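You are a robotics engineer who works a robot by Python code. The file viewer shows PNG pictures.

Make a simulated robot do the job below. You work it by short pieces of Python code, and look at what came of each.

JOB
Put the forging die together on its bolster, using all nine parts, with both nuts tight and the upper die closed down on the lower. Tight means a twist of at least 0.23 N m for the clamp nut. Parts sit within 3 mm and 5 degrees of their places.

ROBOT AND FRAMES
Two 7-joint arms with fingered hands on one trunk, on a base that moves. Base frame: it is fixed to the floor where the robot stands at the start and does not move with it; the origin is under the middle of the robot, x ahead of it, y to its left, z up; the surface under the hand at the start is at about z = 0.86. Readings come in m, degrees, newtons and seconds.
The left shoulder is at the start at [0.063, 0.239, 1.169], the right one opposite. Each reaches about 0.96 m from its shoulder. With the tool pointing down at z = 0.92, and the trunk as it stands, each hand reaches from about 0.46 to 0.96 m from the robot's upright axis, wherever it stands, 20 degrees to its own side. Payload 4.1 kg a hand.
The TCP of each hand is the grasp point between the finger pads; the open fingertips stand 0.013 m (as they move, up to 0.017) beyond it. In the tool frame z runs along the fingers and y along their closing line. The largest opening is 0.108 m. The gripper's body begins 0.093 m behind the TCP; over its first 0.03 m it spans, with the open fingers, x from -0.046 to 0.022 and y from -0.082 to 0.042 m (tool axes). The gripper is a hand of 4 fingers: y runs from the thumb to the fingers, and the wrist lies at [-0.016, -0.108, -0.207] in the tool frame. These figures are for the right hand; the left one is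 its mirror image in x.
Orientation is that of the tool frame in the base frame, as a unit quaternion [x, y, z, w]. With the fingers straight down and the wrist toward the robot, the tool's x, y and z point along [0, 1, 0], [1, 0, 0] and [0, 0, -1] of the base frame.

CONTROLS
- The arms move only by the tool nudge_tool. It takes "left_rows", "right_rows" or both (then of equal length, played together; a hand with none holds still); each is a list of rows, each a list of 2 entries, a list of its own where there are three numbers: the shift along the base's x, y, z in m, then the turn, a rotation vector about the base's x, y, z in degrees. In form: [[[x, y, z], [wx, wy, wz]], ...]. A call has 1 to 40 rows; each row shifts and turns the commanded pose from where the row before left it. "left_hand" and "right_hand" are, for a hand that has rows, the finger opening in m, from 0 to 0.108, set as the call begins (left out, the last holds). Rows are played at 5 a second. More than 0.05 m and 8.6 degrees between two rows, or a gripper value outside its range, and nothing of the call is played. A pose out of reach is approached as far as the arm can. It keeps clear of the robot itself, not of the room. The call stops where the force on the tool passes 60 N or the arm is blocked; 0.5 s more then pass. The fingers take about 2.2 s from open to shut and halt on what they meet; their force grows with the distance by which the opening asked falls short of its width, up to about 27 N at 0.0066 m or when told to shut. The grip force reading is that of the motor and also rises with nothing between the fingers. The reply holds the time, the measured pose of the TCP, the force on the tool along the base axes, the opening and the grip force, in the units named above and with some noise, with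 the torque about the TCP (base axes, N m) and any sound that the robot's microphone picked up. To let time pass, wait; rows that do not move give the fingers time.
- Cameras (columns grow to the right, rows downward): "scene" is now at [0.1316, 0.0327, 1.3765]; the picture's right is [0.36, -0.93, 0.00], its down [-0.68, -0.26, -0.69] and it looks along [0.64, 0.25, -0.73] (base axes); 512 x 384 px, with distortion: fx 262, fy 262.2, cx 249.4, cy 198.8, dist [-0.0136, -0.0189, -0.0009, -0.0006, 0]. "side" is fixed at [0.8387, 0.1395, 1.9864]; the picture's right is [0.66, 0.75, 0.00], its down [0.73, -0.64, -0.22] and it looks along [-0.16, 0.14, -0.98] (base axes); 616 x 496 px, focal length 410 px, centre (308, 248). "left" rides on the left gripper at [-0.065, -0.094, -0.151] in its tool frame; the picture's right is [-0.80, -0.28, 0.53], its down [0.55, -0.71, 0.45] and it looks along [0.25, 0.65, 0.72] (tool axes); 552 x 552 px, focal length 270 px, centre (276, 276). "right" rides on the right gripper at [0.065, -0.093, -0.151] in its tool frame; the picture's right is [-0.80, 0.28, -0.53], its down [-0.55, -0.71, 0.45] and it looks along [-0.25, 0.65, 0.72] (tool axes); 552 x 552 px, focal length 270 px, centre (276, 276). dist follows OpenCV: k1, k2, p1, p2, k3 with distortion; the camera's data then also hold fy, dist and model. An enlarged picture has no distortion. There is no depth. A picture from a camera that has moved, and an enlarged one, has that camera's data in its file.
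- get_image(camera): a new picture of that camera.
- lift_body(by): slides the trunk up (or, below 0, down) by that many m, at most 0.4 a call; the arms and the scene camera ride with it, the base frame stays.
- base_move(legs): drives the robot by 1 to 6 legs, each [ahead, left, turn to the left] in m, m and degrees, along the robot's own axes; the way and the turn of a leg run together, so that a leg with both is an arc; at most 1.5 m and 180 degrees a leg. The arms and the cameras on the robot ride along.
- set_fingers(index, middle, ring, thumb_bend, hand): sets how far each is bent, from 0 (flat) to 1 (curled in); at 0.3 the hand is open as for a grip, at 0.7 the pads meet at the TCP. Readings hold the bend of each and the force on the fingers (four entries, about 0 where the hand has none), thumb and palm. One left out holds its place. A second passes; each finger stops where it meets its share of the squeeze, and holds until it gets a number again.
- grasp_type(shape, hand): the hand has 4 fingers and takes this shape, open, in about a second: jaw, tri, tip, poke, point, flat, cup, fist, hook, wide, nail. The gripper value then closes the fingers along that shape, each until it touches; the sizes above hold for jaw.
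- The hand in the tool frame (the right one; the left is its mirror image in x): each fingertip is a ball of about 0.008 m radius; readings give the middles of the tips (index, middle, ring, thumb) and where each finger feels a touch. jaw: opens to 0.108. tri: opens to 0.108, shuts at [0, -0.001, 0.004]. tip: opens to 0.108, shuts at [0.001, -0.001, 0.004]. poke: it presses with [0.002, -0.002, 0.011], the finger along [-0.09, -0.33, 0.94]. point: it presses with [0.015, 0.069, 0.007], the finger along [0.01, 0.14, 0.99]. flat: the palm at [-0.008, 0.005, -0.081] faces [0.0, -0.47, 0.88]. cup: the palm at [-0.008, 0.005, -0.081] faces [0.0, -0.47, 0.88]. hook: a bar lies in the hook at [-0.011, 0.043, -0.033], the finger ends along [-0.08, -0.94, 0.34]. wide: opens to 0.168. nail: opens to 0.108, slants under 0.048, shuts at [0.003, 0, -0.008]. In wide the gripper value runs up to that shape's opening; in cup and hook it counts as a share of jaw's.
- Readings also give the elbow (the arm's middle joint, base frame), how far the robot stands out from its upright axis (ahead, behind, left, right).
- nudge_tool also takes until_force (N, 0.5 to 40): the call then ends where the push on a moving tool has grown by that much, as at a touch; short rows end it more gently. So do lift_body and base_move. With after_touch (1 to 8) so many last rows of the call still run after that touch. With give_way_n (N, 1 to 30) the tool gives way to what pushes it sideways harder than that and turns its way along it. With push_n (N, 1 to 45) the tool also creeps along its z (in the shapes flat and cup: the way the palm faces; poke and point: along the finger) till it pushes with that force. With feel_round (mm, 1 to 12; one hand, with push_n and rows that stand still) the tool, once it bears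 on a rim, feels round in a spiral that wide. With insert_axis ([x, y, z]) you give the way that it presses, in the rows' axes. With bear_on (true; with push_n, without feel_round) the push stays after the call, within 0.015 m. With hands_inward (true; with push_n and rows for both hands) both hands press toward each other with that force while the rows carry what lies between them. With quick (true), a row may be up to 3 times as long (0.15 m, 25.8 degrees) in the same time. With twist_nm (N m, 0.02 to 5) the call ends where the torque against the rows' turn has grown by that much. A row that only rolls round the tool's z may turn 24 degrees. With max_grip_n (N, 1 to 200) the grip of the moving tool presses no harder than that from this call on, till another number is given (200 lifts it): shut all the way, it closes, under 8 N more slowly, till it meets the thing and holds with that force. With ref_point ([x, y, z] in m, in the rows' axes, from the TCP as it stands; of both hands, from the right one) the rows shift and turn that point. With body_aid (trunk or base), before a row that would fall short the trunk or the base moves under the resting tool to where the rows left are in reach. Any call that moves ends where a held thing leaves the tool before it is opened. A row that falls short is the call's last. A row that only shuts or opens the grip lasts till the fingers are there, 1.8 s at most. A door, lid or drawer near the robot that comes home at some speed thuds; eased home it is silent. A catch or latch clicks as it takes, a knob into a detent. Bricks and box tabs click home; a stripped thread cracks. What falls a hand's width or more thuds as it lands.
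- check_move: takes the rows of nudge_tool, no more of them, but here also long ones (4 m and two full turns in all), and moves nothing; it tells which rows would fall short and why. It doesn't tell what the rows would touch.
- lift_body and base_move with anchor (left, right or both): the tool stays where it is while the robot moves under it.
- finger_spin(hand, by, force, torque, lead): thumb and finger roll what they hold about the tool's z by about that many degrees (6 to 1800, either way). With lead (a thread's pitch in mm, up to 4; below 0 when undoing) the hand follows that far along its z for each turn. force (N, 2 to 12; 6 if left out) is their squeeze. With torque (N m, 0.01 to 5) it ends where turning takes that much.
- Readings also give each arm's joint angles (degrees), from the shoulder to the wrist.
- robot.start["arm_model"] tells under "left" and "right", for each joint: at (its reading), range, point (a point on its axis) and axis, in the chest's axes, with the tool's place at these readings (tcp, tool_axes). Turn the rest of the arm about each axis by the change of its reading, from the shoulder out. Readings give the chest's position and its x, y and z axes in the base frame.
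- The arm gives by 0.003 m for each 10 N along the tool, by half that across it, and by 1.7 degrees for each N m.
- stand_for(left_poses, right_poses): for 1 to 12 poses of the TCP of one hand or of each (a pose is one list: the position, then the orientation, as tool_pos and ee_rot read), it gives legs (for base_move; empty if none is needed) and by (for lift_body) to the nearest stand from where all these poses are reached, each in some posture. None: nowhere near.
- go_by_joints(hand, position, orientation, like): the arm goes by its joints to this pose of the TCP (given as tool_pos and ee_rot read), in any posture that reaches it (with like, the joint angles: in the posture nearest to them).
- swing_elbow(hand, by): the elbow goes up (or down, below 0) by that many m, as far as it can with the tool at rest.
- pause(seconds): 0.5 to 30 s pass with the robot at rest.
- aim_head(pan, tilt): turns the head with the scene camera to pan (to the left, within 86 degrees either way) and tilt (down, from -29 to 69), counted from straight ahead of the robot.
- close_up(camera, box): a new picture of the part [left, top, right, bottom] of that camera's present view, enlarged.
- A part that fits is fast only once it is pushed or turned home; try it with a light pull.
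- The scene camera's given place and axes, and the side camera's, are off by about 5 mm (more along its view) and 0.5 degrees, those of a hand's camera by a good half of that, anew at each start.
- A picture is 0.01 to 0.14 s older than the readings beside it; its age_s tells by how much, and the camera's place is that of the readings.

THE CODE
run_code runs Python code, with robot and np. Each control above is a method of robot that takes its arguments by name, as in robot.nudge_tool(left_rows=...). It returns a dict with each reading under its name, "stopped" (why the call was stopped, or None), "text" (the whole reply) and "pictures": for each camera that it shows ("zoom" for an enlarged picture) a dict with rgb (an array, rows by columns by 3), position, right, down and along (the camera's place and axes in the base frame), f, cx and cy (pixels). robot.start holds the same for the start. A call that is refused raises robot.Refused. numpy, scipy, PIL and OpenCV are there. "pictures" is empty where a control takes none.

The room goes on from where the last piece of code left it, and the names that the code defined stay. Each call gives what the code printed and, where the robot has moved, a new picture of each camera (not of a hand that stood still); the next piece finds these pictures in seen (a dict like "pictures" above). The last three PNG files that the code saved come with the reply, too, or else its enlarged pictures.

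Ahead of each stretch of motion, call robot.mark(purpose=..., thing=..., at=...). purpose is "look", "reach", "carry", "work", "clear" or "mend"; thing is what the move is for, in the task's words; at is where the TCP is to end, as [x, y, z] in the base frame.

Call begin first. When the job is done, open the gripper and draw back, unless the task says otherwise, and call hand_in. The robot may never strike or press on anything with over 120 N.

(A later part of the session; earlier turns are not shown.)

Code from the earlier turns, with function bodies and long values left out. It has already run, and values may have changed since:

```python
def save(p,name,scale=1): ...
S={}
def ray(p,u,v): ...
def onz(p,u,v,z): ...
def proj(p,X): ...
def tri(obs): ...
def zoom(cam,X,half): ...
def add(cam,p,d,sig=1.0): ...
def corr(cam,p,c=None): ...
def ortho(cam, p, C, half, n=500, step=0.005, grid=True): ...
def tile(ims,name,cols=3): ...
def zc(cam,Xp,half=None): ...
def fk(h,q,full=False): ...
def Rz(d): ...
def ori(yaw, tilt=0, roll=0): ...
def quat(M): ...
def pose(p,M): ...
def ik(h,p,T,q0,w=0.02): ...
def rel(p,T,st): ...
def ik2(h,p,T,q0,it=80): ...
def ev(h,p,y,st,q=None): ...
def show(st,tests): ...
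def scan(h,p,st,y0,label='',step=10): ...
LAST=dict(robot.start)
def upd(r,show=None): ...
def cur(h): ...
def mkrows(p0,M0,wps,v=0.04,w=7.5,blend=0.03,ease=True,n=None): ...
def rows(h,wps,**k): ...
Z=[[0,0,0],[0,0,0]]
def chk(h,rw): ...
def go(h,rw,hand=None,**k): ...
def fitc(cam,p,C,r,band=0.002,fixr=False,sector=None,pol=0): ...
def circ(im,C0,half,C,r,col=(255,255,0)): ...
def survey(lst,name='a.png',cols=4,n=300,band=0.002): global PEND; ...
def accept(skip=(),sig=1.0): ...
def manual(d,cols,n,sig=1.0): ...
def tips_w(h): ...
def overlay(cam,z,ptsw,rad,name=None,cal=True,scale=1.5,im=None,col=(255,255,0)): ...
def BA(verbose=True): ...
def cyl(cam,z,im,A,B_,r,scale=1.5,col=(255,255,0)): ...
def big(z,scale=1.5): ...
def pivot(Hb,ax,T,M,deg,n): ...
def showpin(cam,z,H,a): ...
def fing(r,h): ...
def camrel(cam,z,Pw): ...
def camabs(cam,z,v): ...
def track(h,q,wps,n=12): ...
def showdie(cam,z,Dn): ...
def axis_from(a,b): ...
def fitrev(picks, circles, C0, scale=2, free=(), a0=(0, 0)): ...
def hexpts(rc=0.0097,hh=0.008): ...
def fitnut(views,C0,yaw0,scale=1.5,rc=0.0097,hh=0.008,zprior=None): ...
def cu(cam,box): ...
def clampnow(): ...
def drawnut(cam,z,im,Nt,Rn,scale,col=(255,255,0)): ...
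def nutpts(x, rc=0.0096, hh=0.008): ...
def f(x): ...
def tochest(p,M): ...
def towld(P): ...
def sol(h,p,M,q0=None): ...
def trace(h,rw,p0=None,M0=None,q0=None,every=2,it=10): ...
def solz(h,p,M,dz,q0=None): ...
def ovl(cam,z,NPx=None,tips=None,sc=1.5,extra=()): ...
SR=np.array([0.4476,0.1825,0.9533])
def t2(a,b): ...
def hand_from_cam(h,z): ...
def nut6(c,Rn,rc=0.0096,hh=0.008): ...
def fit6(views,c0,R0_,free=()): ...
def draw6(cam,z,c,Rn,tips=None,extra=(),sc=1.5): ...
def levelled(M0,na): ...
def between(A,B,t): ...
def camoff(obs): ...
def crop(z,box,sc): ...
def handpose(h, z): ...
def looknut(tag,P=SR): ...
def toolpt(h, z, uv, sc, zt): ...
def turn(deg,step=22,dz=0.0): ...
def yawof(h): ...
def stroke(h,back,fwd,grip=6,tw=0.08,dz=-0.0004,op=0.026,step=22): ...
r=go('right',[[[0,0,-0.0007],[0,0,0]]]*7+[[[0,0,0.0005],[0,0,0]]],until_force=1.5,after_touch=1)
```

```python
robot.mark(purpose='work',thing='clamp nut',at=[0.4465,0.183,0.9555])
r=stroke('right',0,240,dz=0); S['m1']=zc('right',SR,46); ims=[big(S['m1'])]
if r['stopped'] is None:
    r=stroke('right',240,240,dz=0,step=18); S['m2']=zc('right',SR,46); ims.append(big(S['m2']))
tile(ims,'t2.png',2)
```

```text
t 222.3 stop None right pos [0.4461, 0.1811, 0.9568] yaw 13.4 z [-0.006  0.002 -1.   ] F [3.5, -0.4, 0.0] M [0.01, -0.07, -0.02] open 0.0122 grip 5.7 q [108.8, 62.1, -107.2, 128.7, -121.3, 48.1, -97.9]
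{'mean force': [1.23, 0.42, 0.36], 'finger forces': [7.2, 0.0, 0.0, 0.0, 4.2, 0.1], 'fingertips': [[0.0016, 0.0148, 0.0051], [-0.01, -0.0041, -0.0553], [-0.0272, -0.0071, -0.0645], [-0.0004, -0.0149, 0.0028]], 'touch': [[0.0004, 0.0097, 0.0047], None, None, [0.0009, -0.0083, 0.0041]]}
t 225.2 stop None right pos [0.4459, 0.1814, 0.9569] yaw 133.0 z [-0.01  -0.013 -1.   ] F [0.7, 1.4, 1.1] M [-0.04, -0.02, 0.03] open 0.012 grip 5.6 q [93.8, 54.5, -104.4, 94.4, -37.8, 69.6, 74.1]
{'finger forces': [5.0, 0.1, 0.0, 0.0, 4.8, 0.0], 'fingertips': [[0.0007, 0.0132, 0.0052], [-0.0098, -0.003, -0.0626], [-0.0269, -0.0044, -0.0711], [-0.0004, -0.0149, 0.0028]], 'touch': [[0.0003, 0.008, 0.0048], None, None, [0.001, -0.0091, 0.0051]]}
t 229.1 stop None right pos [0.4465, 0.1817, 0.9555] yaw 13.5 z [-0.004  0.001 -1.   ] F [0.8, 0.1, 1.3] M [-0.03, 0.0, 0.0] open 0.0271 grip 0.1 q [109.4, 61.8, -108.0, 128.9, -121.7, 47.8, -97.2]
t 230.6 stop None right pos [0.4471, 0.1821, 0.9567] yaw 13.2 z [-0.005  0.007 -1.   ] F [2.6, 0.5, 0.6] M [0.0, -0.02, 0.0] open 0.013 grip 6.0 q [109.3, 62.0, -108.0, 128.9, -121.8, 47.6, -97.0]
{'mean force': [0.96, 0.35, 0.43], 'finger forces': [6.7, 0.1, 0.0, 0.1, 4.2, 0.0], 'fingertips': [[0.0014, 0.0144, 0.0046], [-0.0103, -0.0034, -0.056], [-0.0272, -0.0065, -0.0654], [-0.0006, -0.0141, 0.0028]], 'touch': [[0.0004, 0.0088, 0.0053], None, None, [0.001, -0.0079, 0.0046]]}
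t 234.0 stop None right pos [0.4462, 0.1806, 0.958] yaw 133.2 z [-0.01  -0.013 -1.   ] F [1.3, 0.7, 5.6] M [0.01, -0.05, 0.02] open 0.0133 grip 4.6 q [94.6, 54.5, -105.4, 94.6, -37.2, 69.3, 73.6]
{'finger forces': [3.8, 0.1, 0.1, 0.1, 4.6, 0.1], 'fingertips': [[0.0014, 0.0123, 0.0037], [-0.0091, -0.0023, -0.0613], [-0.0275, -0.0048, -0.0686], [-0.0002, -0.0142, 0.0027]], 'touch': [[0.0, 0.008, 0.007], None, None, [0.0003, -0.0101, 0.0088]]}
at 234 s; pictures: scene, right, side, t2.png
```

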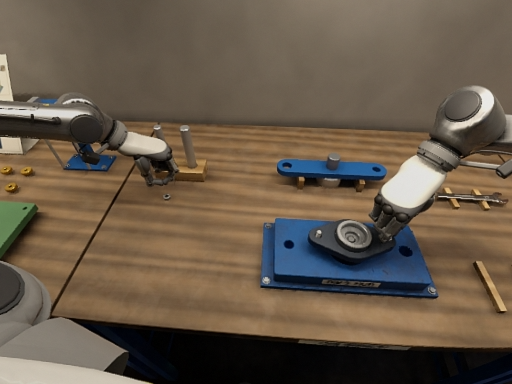

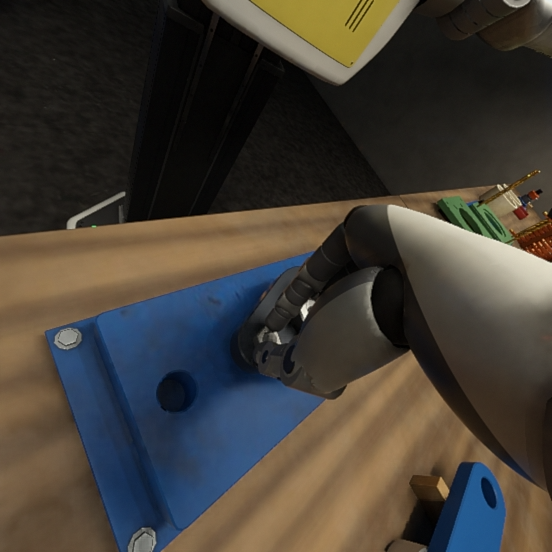

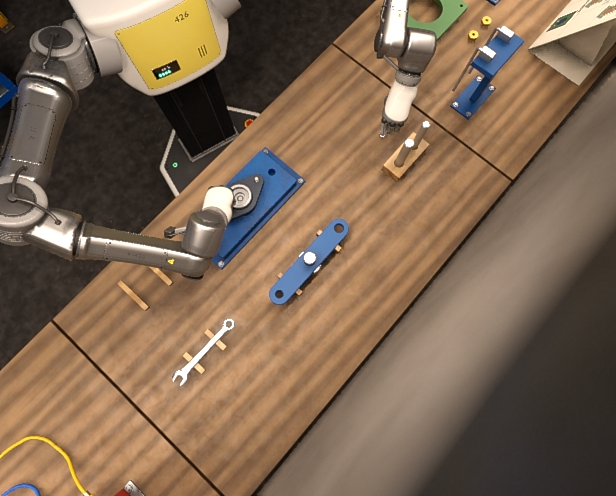

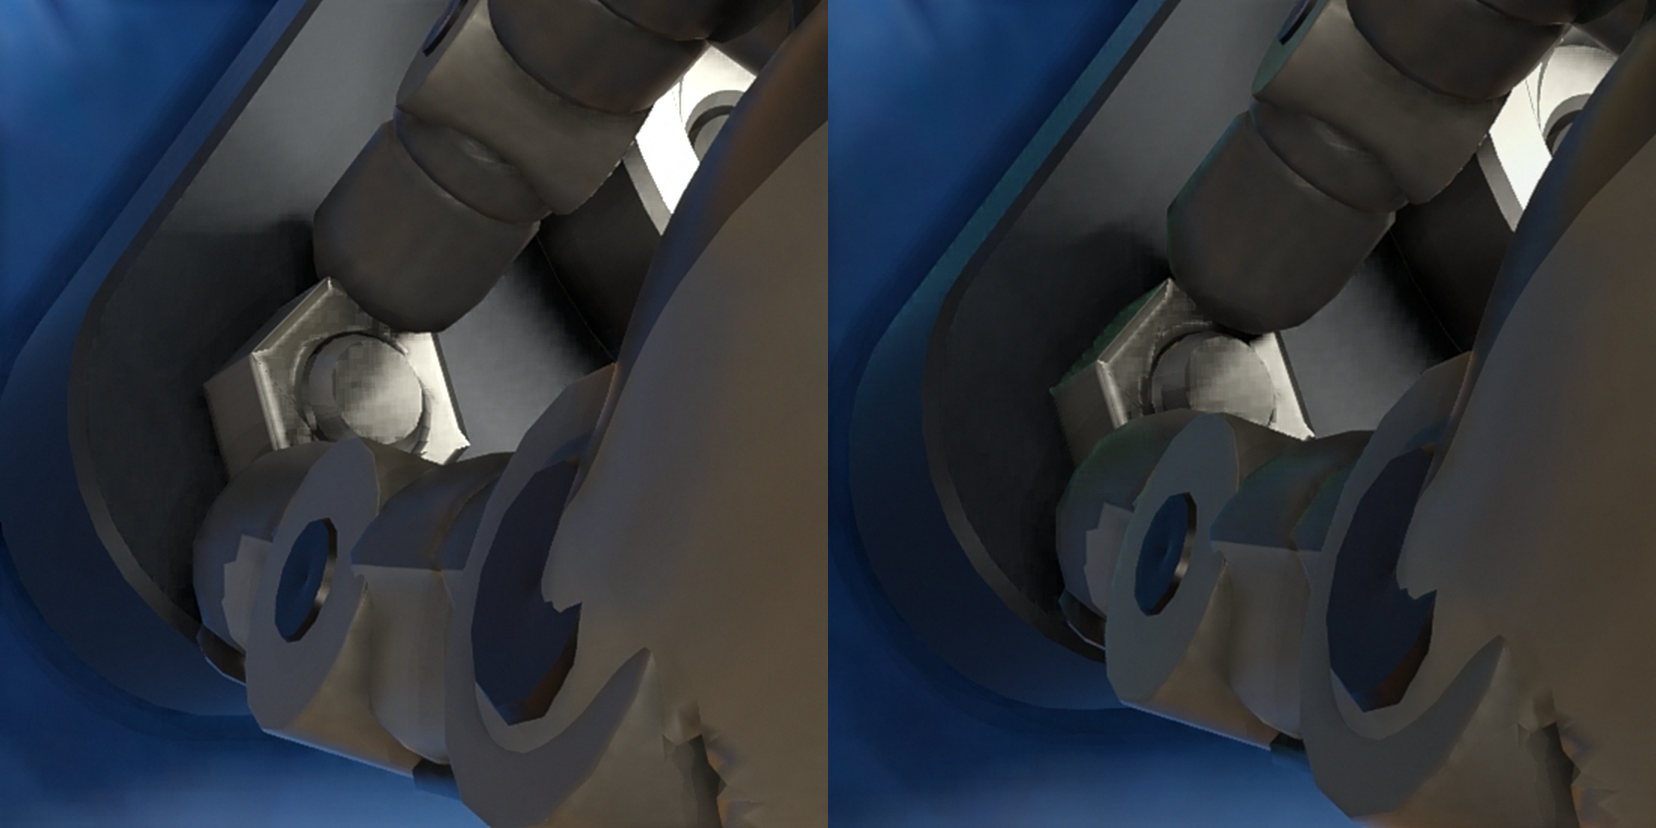

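```python
robot.mark(purpose='reach',thing='clamp nut',at=[0.4465,0.183,0.945])
r=go('right',[[[0,0,0.001],[0,0,0]]]+turn(60,dz=0.002),hand=0.03)
r=upd(robot.grasp_type(shape='nail',hand='right'),'right'); fing(r,'right')
r=go('right',[Z]*6+[[[0,0,-0.002],[0,0,0]]]*4+[Z],hand=0.027); fing(r,'right')
S['n1']=zc('right',SR,46); S['n1c']=zc('scene',SR,30);S['n1s']=zc('side',SR,30); tile([big(S['n1']),big(S['n1c'])],'t2.png',2)
```

```text
t 235.3 stop None right pos [0.4462, 0.1811, 0.96] yaw -166.9 z [ 0.006 -0.005 -1.   ] F [-0.5, -0.6, 0.3] M [0.05, 0.0, 0.01] open 0.0314 grip 0.1 q [98.5, 41.4, -103.8, 87.6, -52.4, 95.8, 32.9]
t 236.2 stop None right pos [0.4464, 0.1815, 0.959] yaw -166.5 z [ 0.003 -0.005 -1.   ] F [-0.6, -0.5, 0.4] M [0.0, 0.0, -0.02] open 0.1023 grip 0.0 q [98.5, 41.3, -103.7, 87.6, -52.5, 95.9, 32.7]
{'finger forces': [0.1, 0.0, 0.0, 0.0, 0.0, 0.0], 'fingertips': [[-0.0005, 0.0556, 0.0059], [-0.0089, -0.005, -0.0508], [-0.0279, -0.0064, -0.0605], [-0.0062, -0.0606, 0.0025]]}
t 240.1 stop None right pos [0.4464, 0.181, 0.9505] yaw -166.5 z [ 0.003 -0.005 -1.   ] F [-0.3, 0.8, 0.2] M [-0.01, -0.03, 0.0] open 0.0273 grip 0.1 q [97.9, 40.8, -103.9, 87.4, -53.0, 95.3, 32.7]
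{'finger forces': [0.0, 0.1, 0.0, 0.0, 0.0, 0.0], 'fingertips': [[0.0016, 0.022, -0.0079], [-0.008, -0.0041, -0.0516], [-0.0279, -0.0064, -0.0605], [0.0, -0.0213, -0.0093]]}
at 240 s; pictures: scene, right, side, t2.png
```

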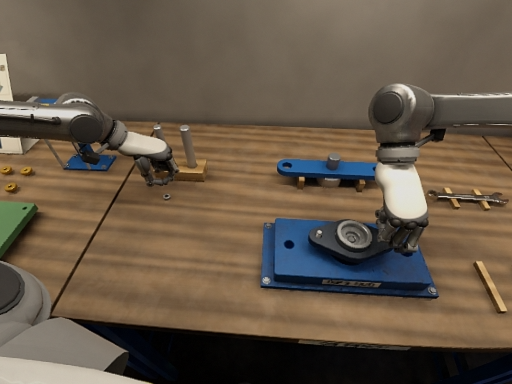

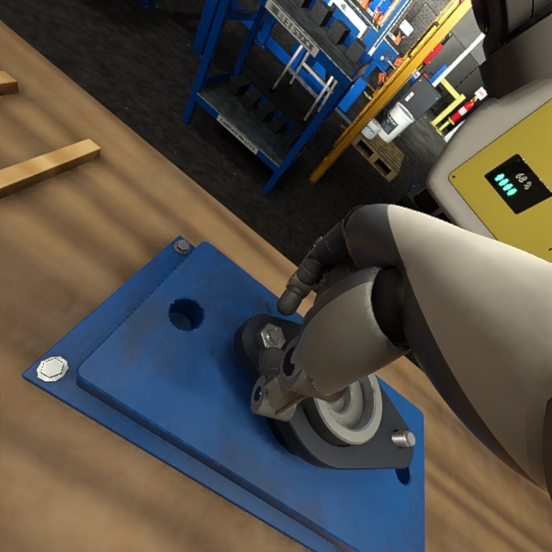

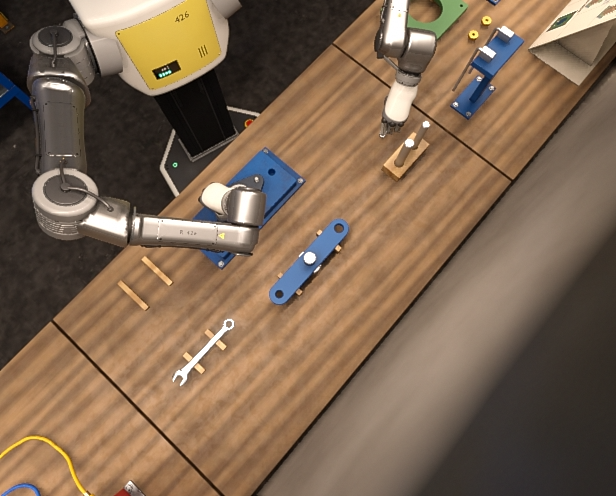

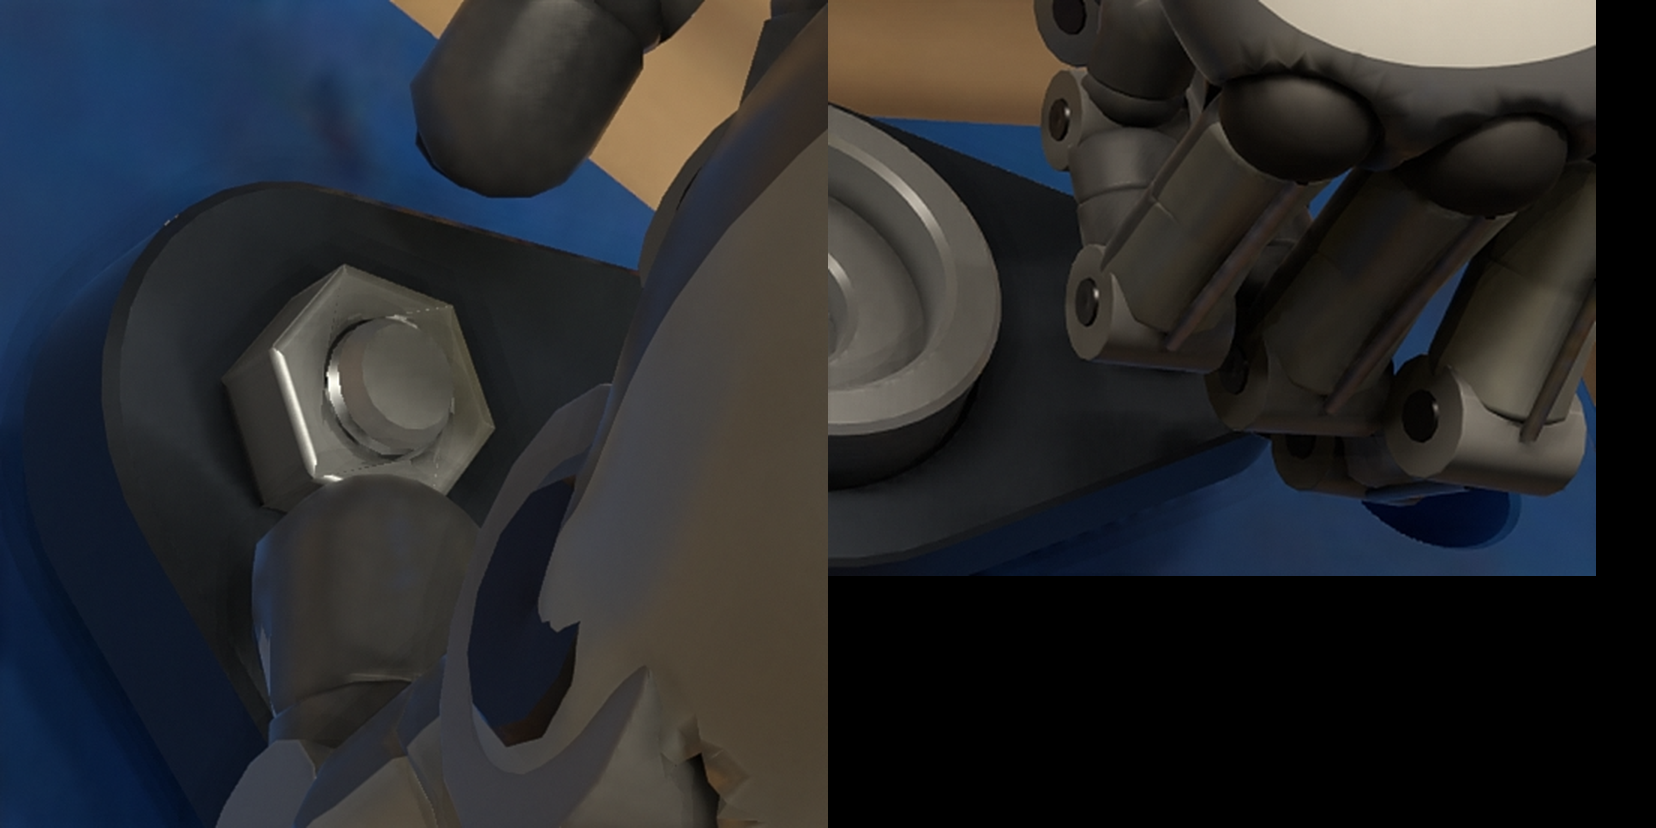

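```python
p,M=handpose('right',S['n1']); t=toolpt('right',S['n1'],(409,371),1.5,p[2]-0.954); print(t)
d=M@np.array([t[0]-0.0013,t[1]-0.0005,0]); print(d)
robot.mark(purpose='work',thing='clamp nut',at=[0.4465,0.182,0.943])
r=go('right',[[[d[0],d[1],-0.002],[0,0,0]]]+[[[0,0,-0.0015],[0,0,0]]]*7,until_force=2.0); fing(r,'right')
r=go('right',[Z],hand=0.0,max_grip_n=12); fing(r,'right')
S['o1']=zc('right',SR,46); big(S['o1']).save('t2.png')
```

```text
[-0.0004  0.0001 -0.0028]
[-0.      0.0017 -0.    ]
t 242.1 stop stopped in row 7 (right hand): the force on the tool changed by as much as was asked; the commanded pose now lies on the row's line, as far along as the tool got right pos [0.4468, 0.1826, 0.9424] yaw -166.5 z [ 0.003 -0.005 -1.   ] F [0.8, 0.6, 0.3] M [0.01, 0.02, -0.01] open 0.0274 grip 0.0 q [97.2, 40.3, -104.1, 87.1, -53.4, 94.8, 32.7]
{'finger forces': [0.4, 0.0, 0.0, 0.0, 0.0, 0.0], 'fingertips': [[0.0016, 0.022, -0.0079], [-0.008, -0.0041, -0.0516], [-0.0279, -0.0064, -0.0605], [0.0, -0.0213, -0.0093]], 'touch': [[0.0027, 0.0189, 0.0002], None, None, None]}
t 243.6 stop None right pos [0.4473, 0.1829, 0.9424] yaw -166.5 z [ 0.003 -0.005 -1.   ] F [1.2, 1.8, 0.3] M [0.04, 0.01, 0.01] open 0.0144 grip 7.2 q [97.2, 40.3, -104.1, 87.1, -53.4, 94.8, 32.7]
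{'mean force': [0.6, 0.55, 0.91], 'finger forces': [4.5, 0.1, 0.0, 0.1, 6.8, 0.1], 'fingertips': [[0.0032, 0.0152, -0.008], [-0.0088, -0.004, -0.0566], [-0.0271, -0.0073, -0.0644], [0.0007, -0.0147, -0.0093]], 'touch': [[0.0025, 0.0082, -0.0077], None, None, [0.0024, -0.0086, -0.0082]]}
at 244 s; pictures: scene, right, side, t2.png
```

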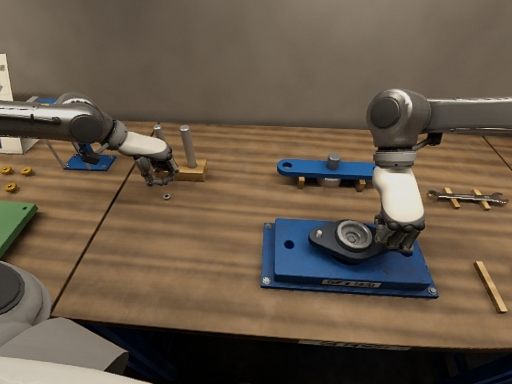

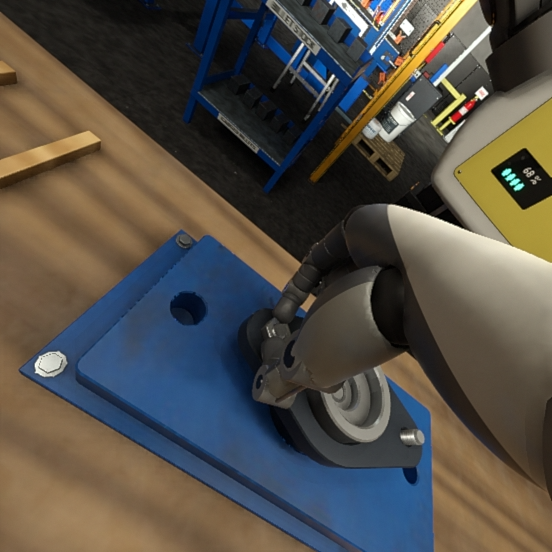

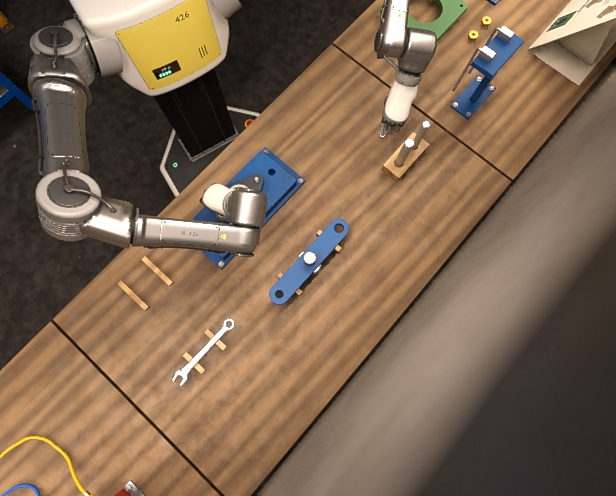

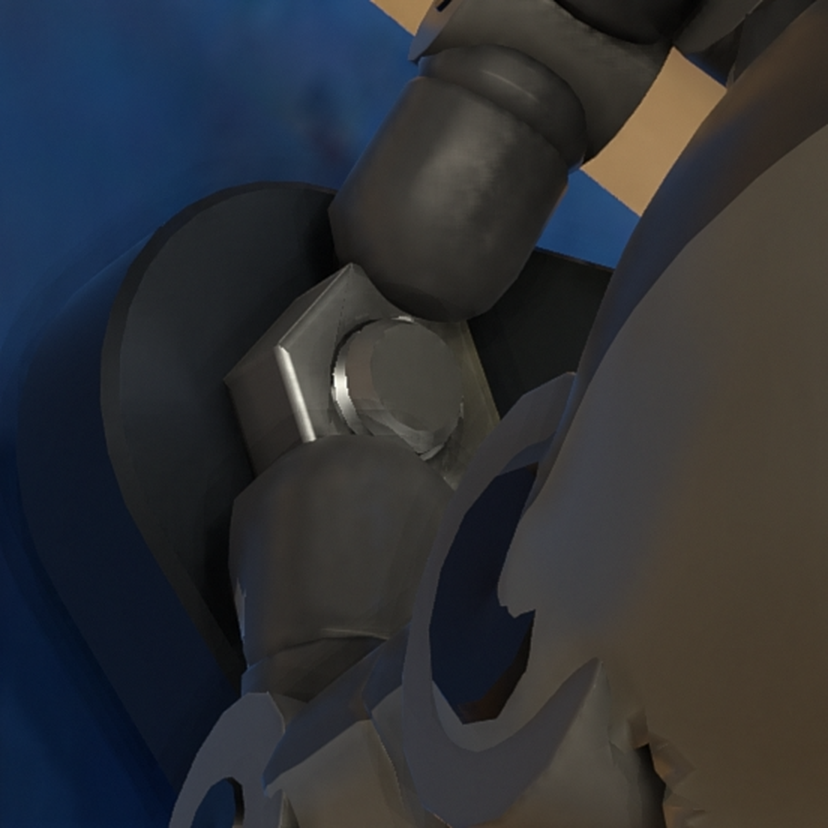

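```python
r=go('right',[Z,Z],hand=0.0,max_grip_n=20); fing(r,'right')
p_,M_=cur('right'); ref=(M_@np.array([0.002,0,0])).tolist()
r=go('right',[[[0,0,0],[0,0,-5]]]*9+[Z,Z],twist_nm=0.3,ref_point=ref); fing(r,'right')
S['o2']=zc('right',SR,46); big(S['o2']).save('t2.png')
```

```text
t 244.5 stop None right pos [0.4467, 0.1839, 0.943] yaw -166.5 z [ 0.003 -0.005 -1.   ] F [1.2, 2.1, 2.2] M [-0.03, -0.01, -0.04] open 0.0132 grip 19.8 q [97.2, 40.3, -104.1, 87.1, -53.4, 94.8, 32.7]
{'mean force': [1.79, 1.59, 1.45], 'finger forces': [13.5, 0.0, 0.0, 0.1, 16.2, 0.0], 'fingertips': [[0.0054, 0.0132, -0.0081], [-0.0093, -0.0027, -0.063], [-0.0271, -0.0045, -0.071], [0.0006, -0.0138, -0.0083]], 'touch': [[0.0026, 0.0073, -0.0052], None, None, [0.0036, -0.0092, -0.0063]]}
t 247.2 stop None right pos [0.4476, 0.1825, 0.9449] yaw 148.7 z [ 0.004 -0.011 -1.   ] F [0.9, 1.6, 3.0] M [-0.01, 0.04, 0.01] open 0.0121 grip 20.2 q [92.9, 50.0, -103.2, 90.5, -41.6, 77.7, 63.3]
{'mean force': [1.71, 1.72, 1.91], 'finger forces': [17.8, 0.1, 0.0, 0.1, 18.6, 0.0], 'fingertips': [[0.0014, 0.0132, -0.0082], [-0.0093, -0.0027, -0.063], [-0.0271, -0.0045, -0.071], [0.0006, -0.0138, -0.0083]], 'touch': [[-0.0006, 0.009, -0.0044], None, None, [-0.0008, -0.0077, -0.004]]}
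at 247 s; pictures: scene, right, side, t2.png
```

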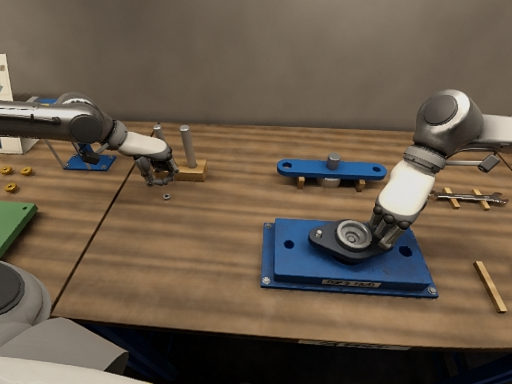

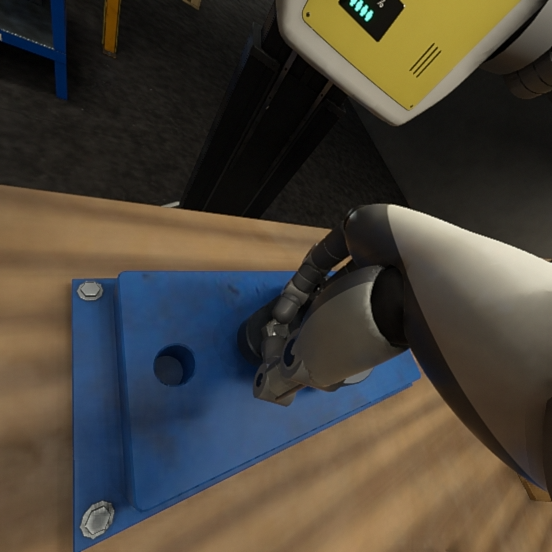

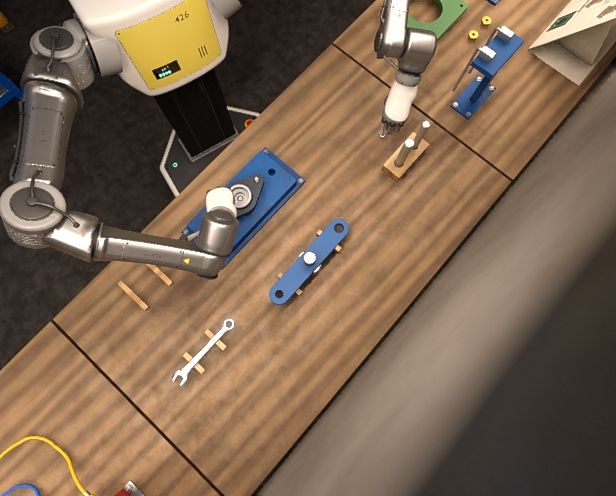

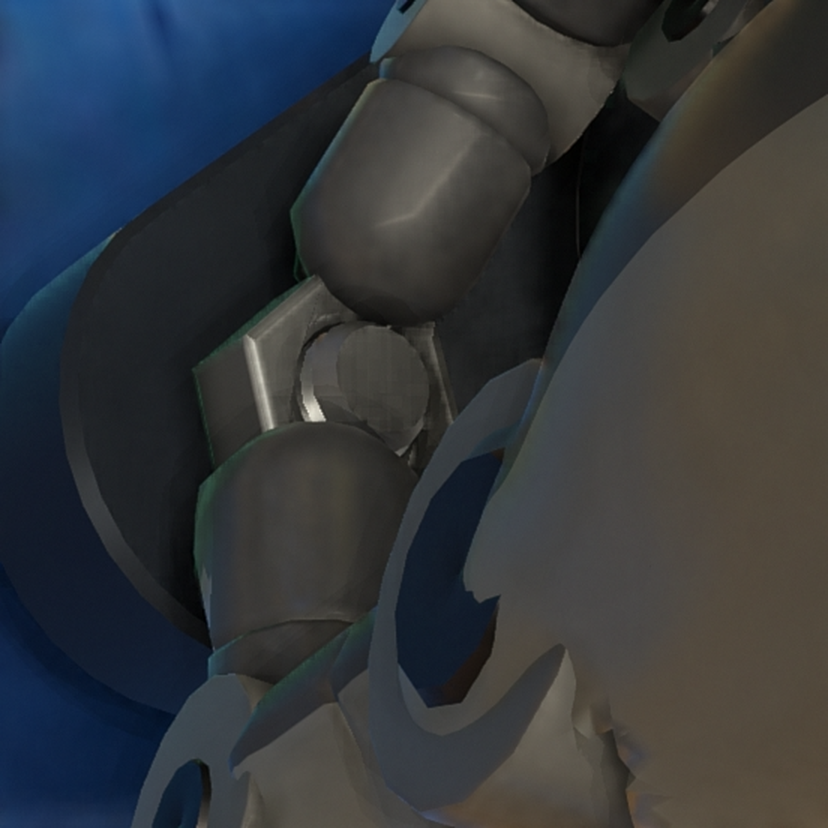

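```python
def nstroke(h,back=60,fwd=60,grip=15,tw=0.12,step=7.5,op=0.025):
    sx=0.002 if h=='right' else -0.002
    ref=lambda:(cur(h)[1]@np.array([sx,0,0])).tolist()
    if back: go(h,[Z]+turn(back,20),hand=op,ref_point=ref())
    r=go(h,[Z],hand=0.0,max_grip_n=grip)
    n=int(round(fwd/step))
    r=go(h,[[[0,0,0],[0,0,-fwd/n]]]*n+[Z],twist_nm=tw,ref_point=ref()); fing(r,h)
    return r
robot.mark(purpose='work',thing='clamp nut',at=[0.4465,0.182,0.943])
ims=[]
for k in range(2):
    r=nstroke('right'); S['p%d'%k]=zc('right',SR,46); ims.append(big(S['p%d'%k]))
    if r['stopped'] or abs(r['right_moment'][2])>0.07: break
tile(ims,'t2.png',2)
```

```text
t 249.3 stop None right pos [0.4464, 0.1832, 0.9444] yaw -151.4 z [ 0.008 -0.002 -1.   ] F [-0.2, 1.1, 0.6] M [0.01, 0.01, 0.02] open 0.0257 grip 0.1 q [98.0, 38.5, -102.9, 88.7, -59.9, 98.3, 23.1]
t 250.8 stop None right pos [0.4467, 0.1843, 0.9438] yaw -151.6 z [ 0.007 -0.004 -1.   ] F [1.9, 2.2, 1.5] M [0.02, 0.0, -0.01] open 0.0144 grip 10.2 q [98.1, 38.3, -102.9, 88.6, -59.9, 98.3, 23.3]
t 253.1 stop None right pos [0.4489, 0.1835, 0.9436] yaw 148.5 z [-0.001 -0.014 -1.   ] F [5.1, 1.3, 2.4] M [0.0, 0.03, 0.0] open 0.0128 grip 14.7 q [93.5, 49.9, -103.9, 90.4, -40.7, 77.7, 63.1]
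{'finger forces': [10.5, 0.0, 0.0, 0.0, 13.5, 0.1], 'fingertips': [[0.0016, 0.0154, -0.0077], [-0.0097, -0.0021, -0.0632], [-0.0267, -0.0047, -0.0695], [0.001, -0.0141, -0.0091]], 'touch': [[0.0001, 0.0089, -0.0041], None, None, [0.0005, -0.0089, -0.0043]]}
t 256.6 stop None right pos [0.4454, 0.1831, 0.9422] yaw -151.3 z [ 0.007 -0.004 -1.   ] F [0.1, 0.6, 0.2] M [0.01, 0.01, 0.0] open 0.0261 grip 0.0 q [98.7, 38.2, -103.6, 88.7, -59.4, 98.0, 22.9]
t 258.3 stop None right pos [0.4475, 0.1848, 0.9427] yaw -151.3 z [ 0.008 -0.002 -1.   ] F [3.7, 2.1, 2.1] M [-0.04, 0.02, -0.02] open 0.0154 grip 14.9 q [98.8, 38.2, -103.5, 88.6, -59.4, 98.1, 22.9]
t 260.3 stop None right pos [0.4493, 0.1847, 0.9436] yaw 148.4 z [-0.001 -0.01  -1.   ] F [4.6, 2.2, 2.0] M [0.0, 0.02, 0.07] open 0.0158 grip 15.3 q [93.1, 49.8, -103.5, 90.2, -40.9, 77.8, 63.3]
{'finger forces': [8.9, 0.0, 0.0, 0.1, 12.8, 0.0], 'fingertips': [[0.0033, 0.014, -0.009], [-0.0105, -0.0026, -0.0627], [-0.028, -0.005, -0.071], [0.0017, -0.0126, -0.0103]], 'touch': [[0.0013, 0.0102, -0.0042], None, None, [0.0024, -0.0076, -0.0051]]}
at 260 s; pictures: scene, right, side, t2.png
```

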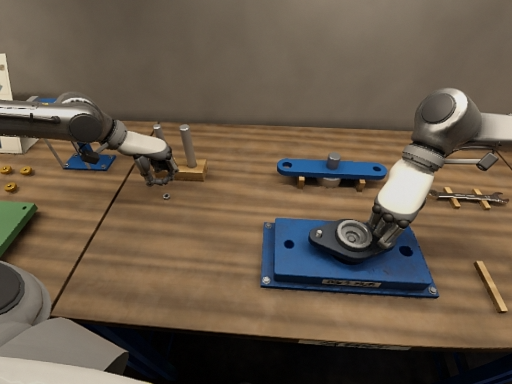

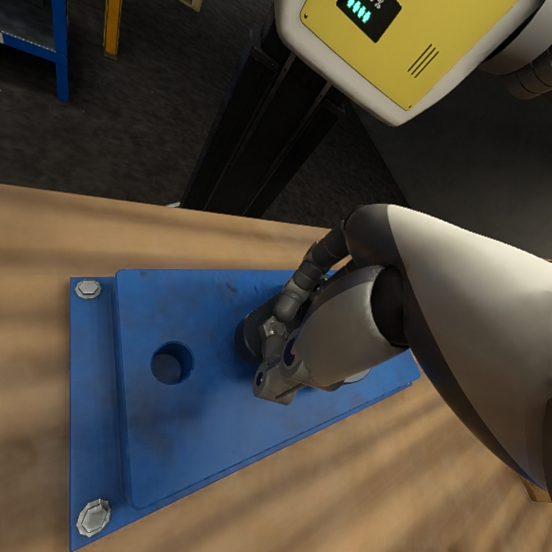

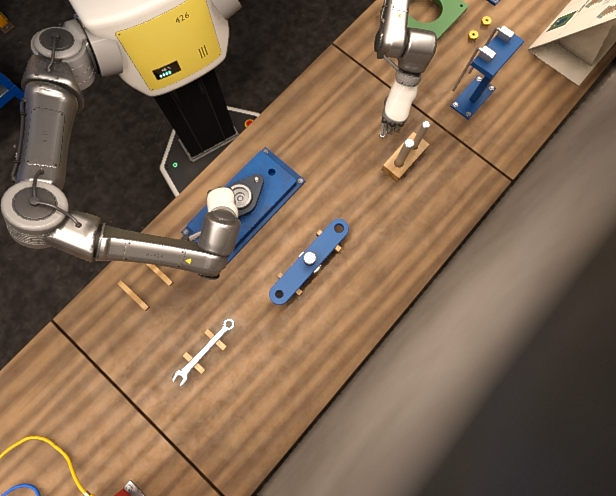

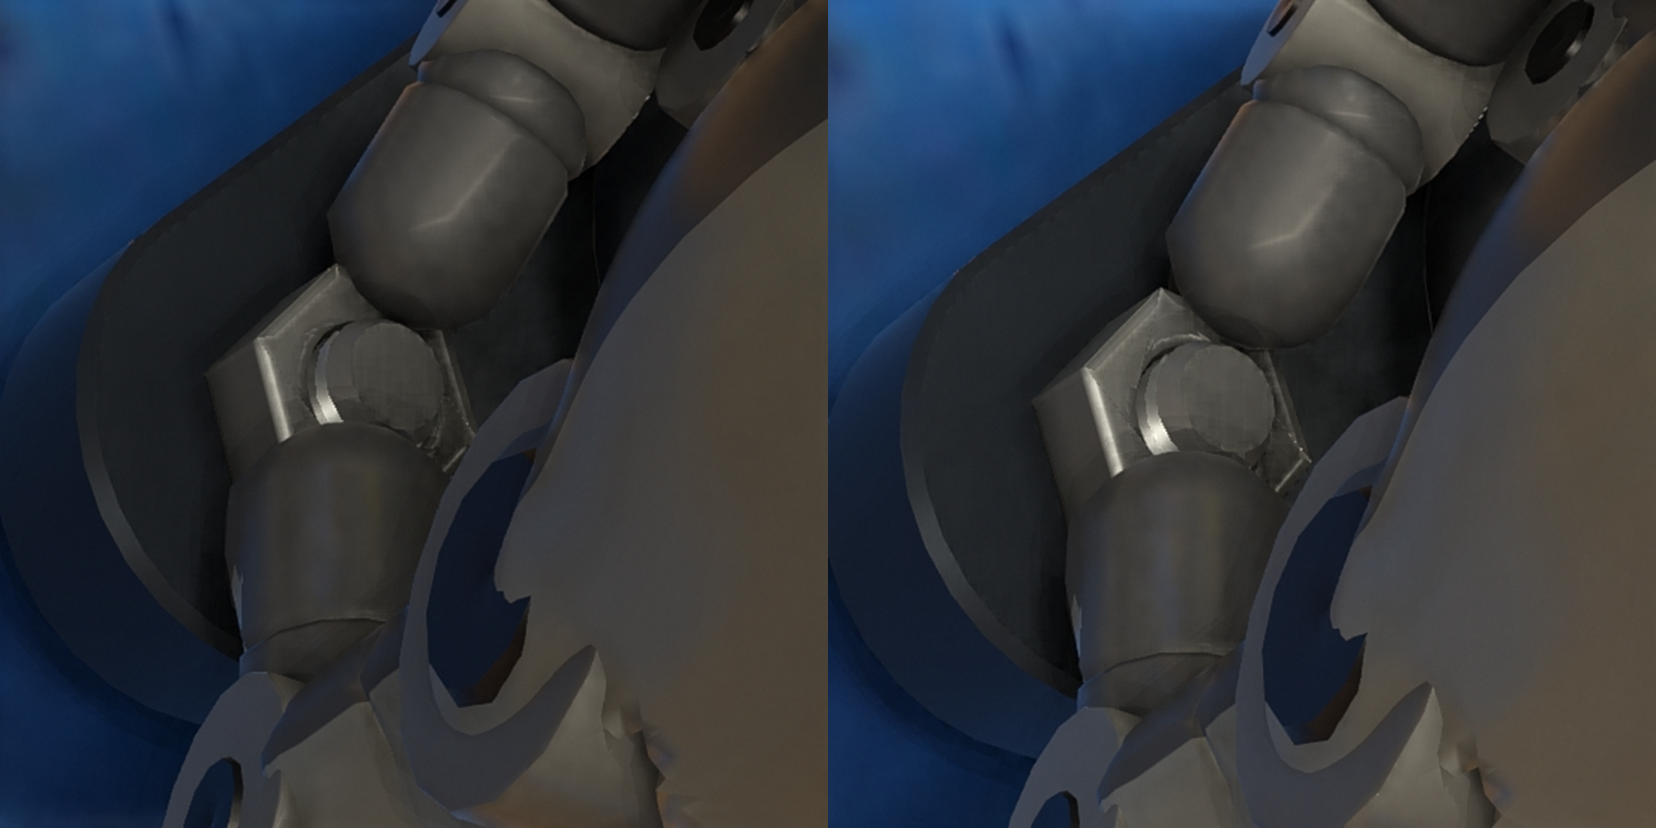

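```python
h='right'; ref=lambda:(cur(h)[1]@np.array([0.002,0,0])).tolist()
robot.mark(purpose='work',thing='clamp nut',at=[0.448,0.184,0.943])
rw=[Z]+turn(60,20); rw[1][0]=[0.0012,0.0007,0]
go(h,rw,hand=0.025,ref_point=ref())
r=go(h,[Z,Z,Z],hand=0.0,max_grip_n=200); fing(r,h)
log=[]
for k in range(4):
    r=go(h,[[[0,0,0],[0,0,-5]]]*3+[Z],twist_nm=max(0.05,0.32-(log[-1] if log else 0)),ref_point=ref()); fing(r,h); log.append(r['right_moment'][2])
    S['q%d'%k]=zc('right',SR,46)
    if r['stopped'] or log[-1]>0.28 or log[-1]<max(log)-0.06: break
tile([big(S['q%d'%i],1.1) for i in range(k+1)],'t2.png',2)
```

```text
t 263.4 stop None right pos [0.4477, 0.1829, 0.9431] yaw -151.7 z [ 0.009 -0.001 -1.   ] F [-0.1, -0.3, 0.6] M [-0.03, 0.03, -0.01] open 0.0254 grip 0.1 q [98.2, 38.3, -103.0, 88.4, -59.7, 98.2, 23.1]
t 265.5 stop None right pos [0.4475, 0.1849, 0.9444] yaw -151.8 z [ 0.012  0.    -1.   ] F [2.6, 2.2, 3.5] M [0.01, 0.03, 0.0] open 0.0138 grip 26.6 q [98.3, 38.2, -103.0, 88.3, -59.6, 98.2, 23.3]
{'mean force': [1.26, 1.24, 1.98], 'finger forces': [19.9, 0.0, 0.1, 0.0, 22.7, 0.1], 'fingertips': [[0.0039, 0.0148, -0.0091], [-0.0096, -0.003, -0.063], [-0.0268, -0.0048, -0.0702], [0.0015, -0.0123, -0.0089]], 'touch': [[0.0, 0.0104, -0.0036], None, None, [0.0011, -0.0057, -0.0038]]}
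t 266.8 stop None right pos [0.448, 0.1858, 0.9442] yaw -166.5 z [ 0.007 -0.011 -1.   ] F [2.4, 2.2, 1.5] M [0.0, -0.01, 0.06] open 0.0129 grip 26.8 q [96.6, 40.0, -102.8, 86.6, -54.1, 95.8, 33.2]
{'finger forces': [19.6, 0.1, 0.0, 0.0, 22.5, 0.1], 'fingertips': [[0.0033, 0.0154, -0.0072], [-0.0096, -0.003, -0.063], [-0.0274, -0.005, -0.0708], [0.0015, -0.0123, -0.0089]], 'touch': [[0.0006, 0.0112, -0.0044], None, None, [0.0035, -0.0071, -0.0043]]}
t 268.1 stop None right pos [0.4491, 0.1852, 0.9431] yaw 178.4 z [ 0.003 -0.011 -1.   ] F [2.3, 0.3, 5.2] M [-0.02, 0.01, 0.06] open 0.0131 grip 27.2 q [94.9, 42.7, -102.5, 86.2, -49.1, 91.6, 43.5]
{'finger forces': [20.8, 0.1, 0.0, 0.0, 24.3, 0.1], 'fingertips': [[0.0021, 0.015, -0.0089], [-0.0096, -0.003, -0.063], [-0.0274, -0.005, -0.0708], [0.0015, -0.0123, -0.0089]], 'touch': [[0.0001, 0.0108, -0.0034], None, None, [0.0, -0.0058, -0.0045]]}
t 269.4 stop None right pos [0.4495, 0.1848, 0.9433] yaw 163.6 z [ 0.001 -0.012 -1.   ] F [4.0, -1.0, 2.5] M [-0.02, 0.02, 0.06] open 0.0128 grip 27.1 q [94.5, 46.0, -103.5, 87.7, -44.2, 85.2, 53.0]
{'finger forces': [19.9, 0.0, 0.0, 0.0, 24.9, 0.0], 'fingertips': [[0.0017, 0.0154, -0.0082], [-0.0096, -0.003, -0.063], [-0.0274, -0.005, -0.0708], [0.0015, -0.0123, -0.0089]], 'touch': [[0.0007, 0.011, -0.0028], None, None, [0.0007, -0.0069, -0.0041]]}
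t 270.7 stop None right pos [0.4491, 0.1845, 0.9423] yaw 148.7 z [-0.002 -0.013 -1.   ] F [4.2, -4.8, 2.7] M [-0.02, 0.0, 0.08] open 0.0128 grip 26.7 q [93.2, 49.6, -103.3, 89.9, -41.1, 78.2, 63.3]
{'finger forces': [19.6, 0.0, 0.1, 0.1, 25.7, 0.1], 'fingertips': [[0.0025, 0.0145, -0.0089], [-0.0096, -0.003, -0.063], [-0.0274, -0.005, -0.0708], [0.0015, -0.0123, -0.0089]], 'touch': [[-0.0003, 0.0103, -0.003], None, None, [0.0013, -0.0073, -0.0039]]}
at 271 s; pictures: scene, side, t2.png
```

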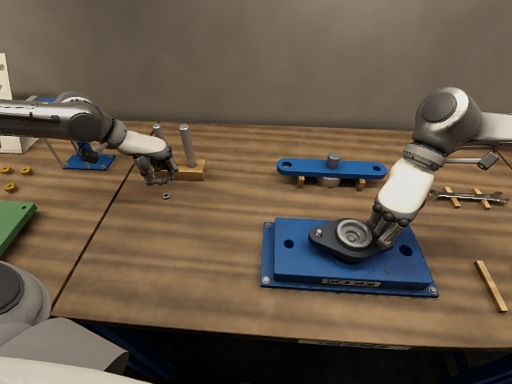

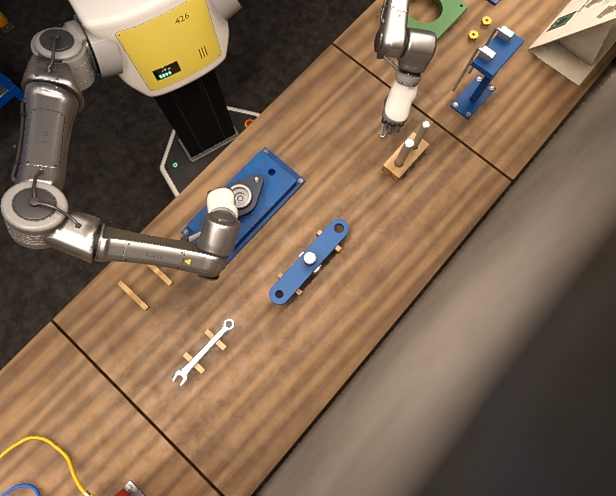

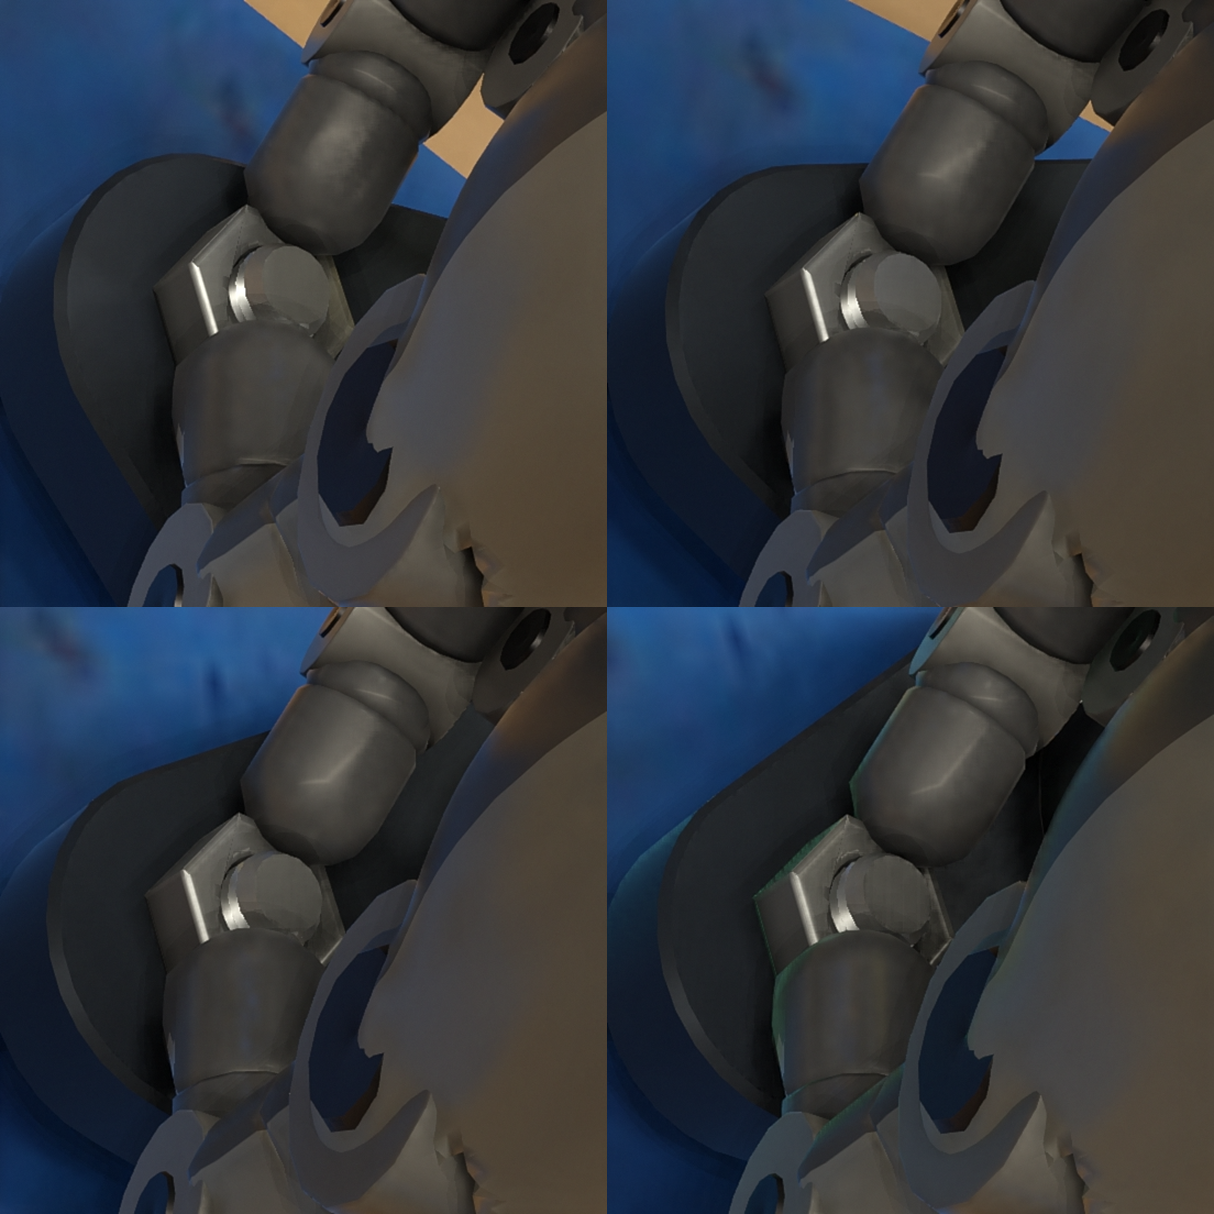

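```python
robot.mark(purpose='work',thing='clamp nut',at=[0.448,0.184,0.943])
ims=[]
for k in range(2):
    r=nstroke('right',grip=200,tw=0.3,step=6); S['r%d'%k]=zc('right',SR,46); ims.append(big(S['r%d'%k]))
    if r['stopped'] or abs(r['right_moment'][2])>0.15: break
tile(ims,'t2.png',2)
```

```text
t 273.6 stop None right pos [0.4471, 0.1845, 0.9429] yaw -151.6 z [ 0.009  0.004 -1.   ] F [-0.7, -0.8, -0.3] M [-0.02, -0.03, 0.01] open 0.0256 grip 0.0 q [98.8, 38.6, -103.2, 88.6, -59.3, 98.2, 22.8]
t 275.3 stop None right pos [0.4484, 0.1848, 0.9426] yaw -151.7 z [ 0.009 -0.001 -1.   ] F [2.2, 2.2, 1.4] M [0.01, 0.01, 0.03] open 0.0135 grip 10.2 q [98.8, 38.4, -103.2, 88.4, -59.2, 98.3, 23.0]
t 278.0 stop None right pos [0.4509, 0.1849, 0.9445] yaw 148.6 z [ 0.002 -0.012 -1.   ] F [5.5, -0.7, 4.1] M [0.0, 0.0, -0.01] open 0.0111 grip 27.2 q [92.9, 49.8, -102.8, 89.9, -41.4, 78.3, 63.6]
{'finger forces': [20.8, 0.0, 0.0, 0.0, 24.6, 0.1], 'fingertips': [[0.0034, 0.0149, -0.0087], [-0.0094, -0.0019, -0.0629], [-0.0272, -0.0053, -0.0698], [0.0015, -0.0105, -0.0088]], 'touch': [[0.0012, 0.0109, -0.0032], None, None, [0.0027, -0.007, -0.003]]}
t 281.0 stop None right pos [0.4469, 0.1837, 0.9417] yaw -151.8 z [ 0.006 -0.001 -1.   ] F [-0.2, 0.4, 0.0] M [-0.02, -0.03, 0.0] open 0.0253 grip 0.0 q [97.8, 38.3, -102.5, 88.2, -59.9, 98.7, 23.3]
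t 282.2 stop None right pos [0.4474, 0.1837, 0.9432] yaw -151.7 z [ 0.009 -0.005 -1.   ] F [-0.3, 2.1, 2.3] M [-0.02, 0.0, 0.0] open 0.0122 grip 26.4 q [97.9, 38.2, -102.5, 88.2, -59.9, 98.8, 23.5]
t 284.9 stop None right pos [0.4494, 0.183, 0.9431] yaw 148.3 z [-0.001 -0.01  -1.   ] F [-0.6, -3.5, 2.3] M [-0.02, 0.01, 0.07] open 0.0118 grip 26.5 q [92.2, 49.7, -102.3, 89.9, -41.9, 78.2, 63.9]
{'finger forces': [21.7, 0.0, 0.1, 0.1, 23.6, 0.1], 'fingertips': [[0.0027, 0.0137, -0.0083], [-0.0093, -0.0019, -0.0628], [-0.0267, -0.004, -0.071], [0.0004, -0.0124, -0.0095]], 'touch': [[-0.0001, 0.01, -0.0032], None, None, [0.0024, -0.0082, -0.0039]]}
at 285 s; pictures: scene, side, t2.png
```

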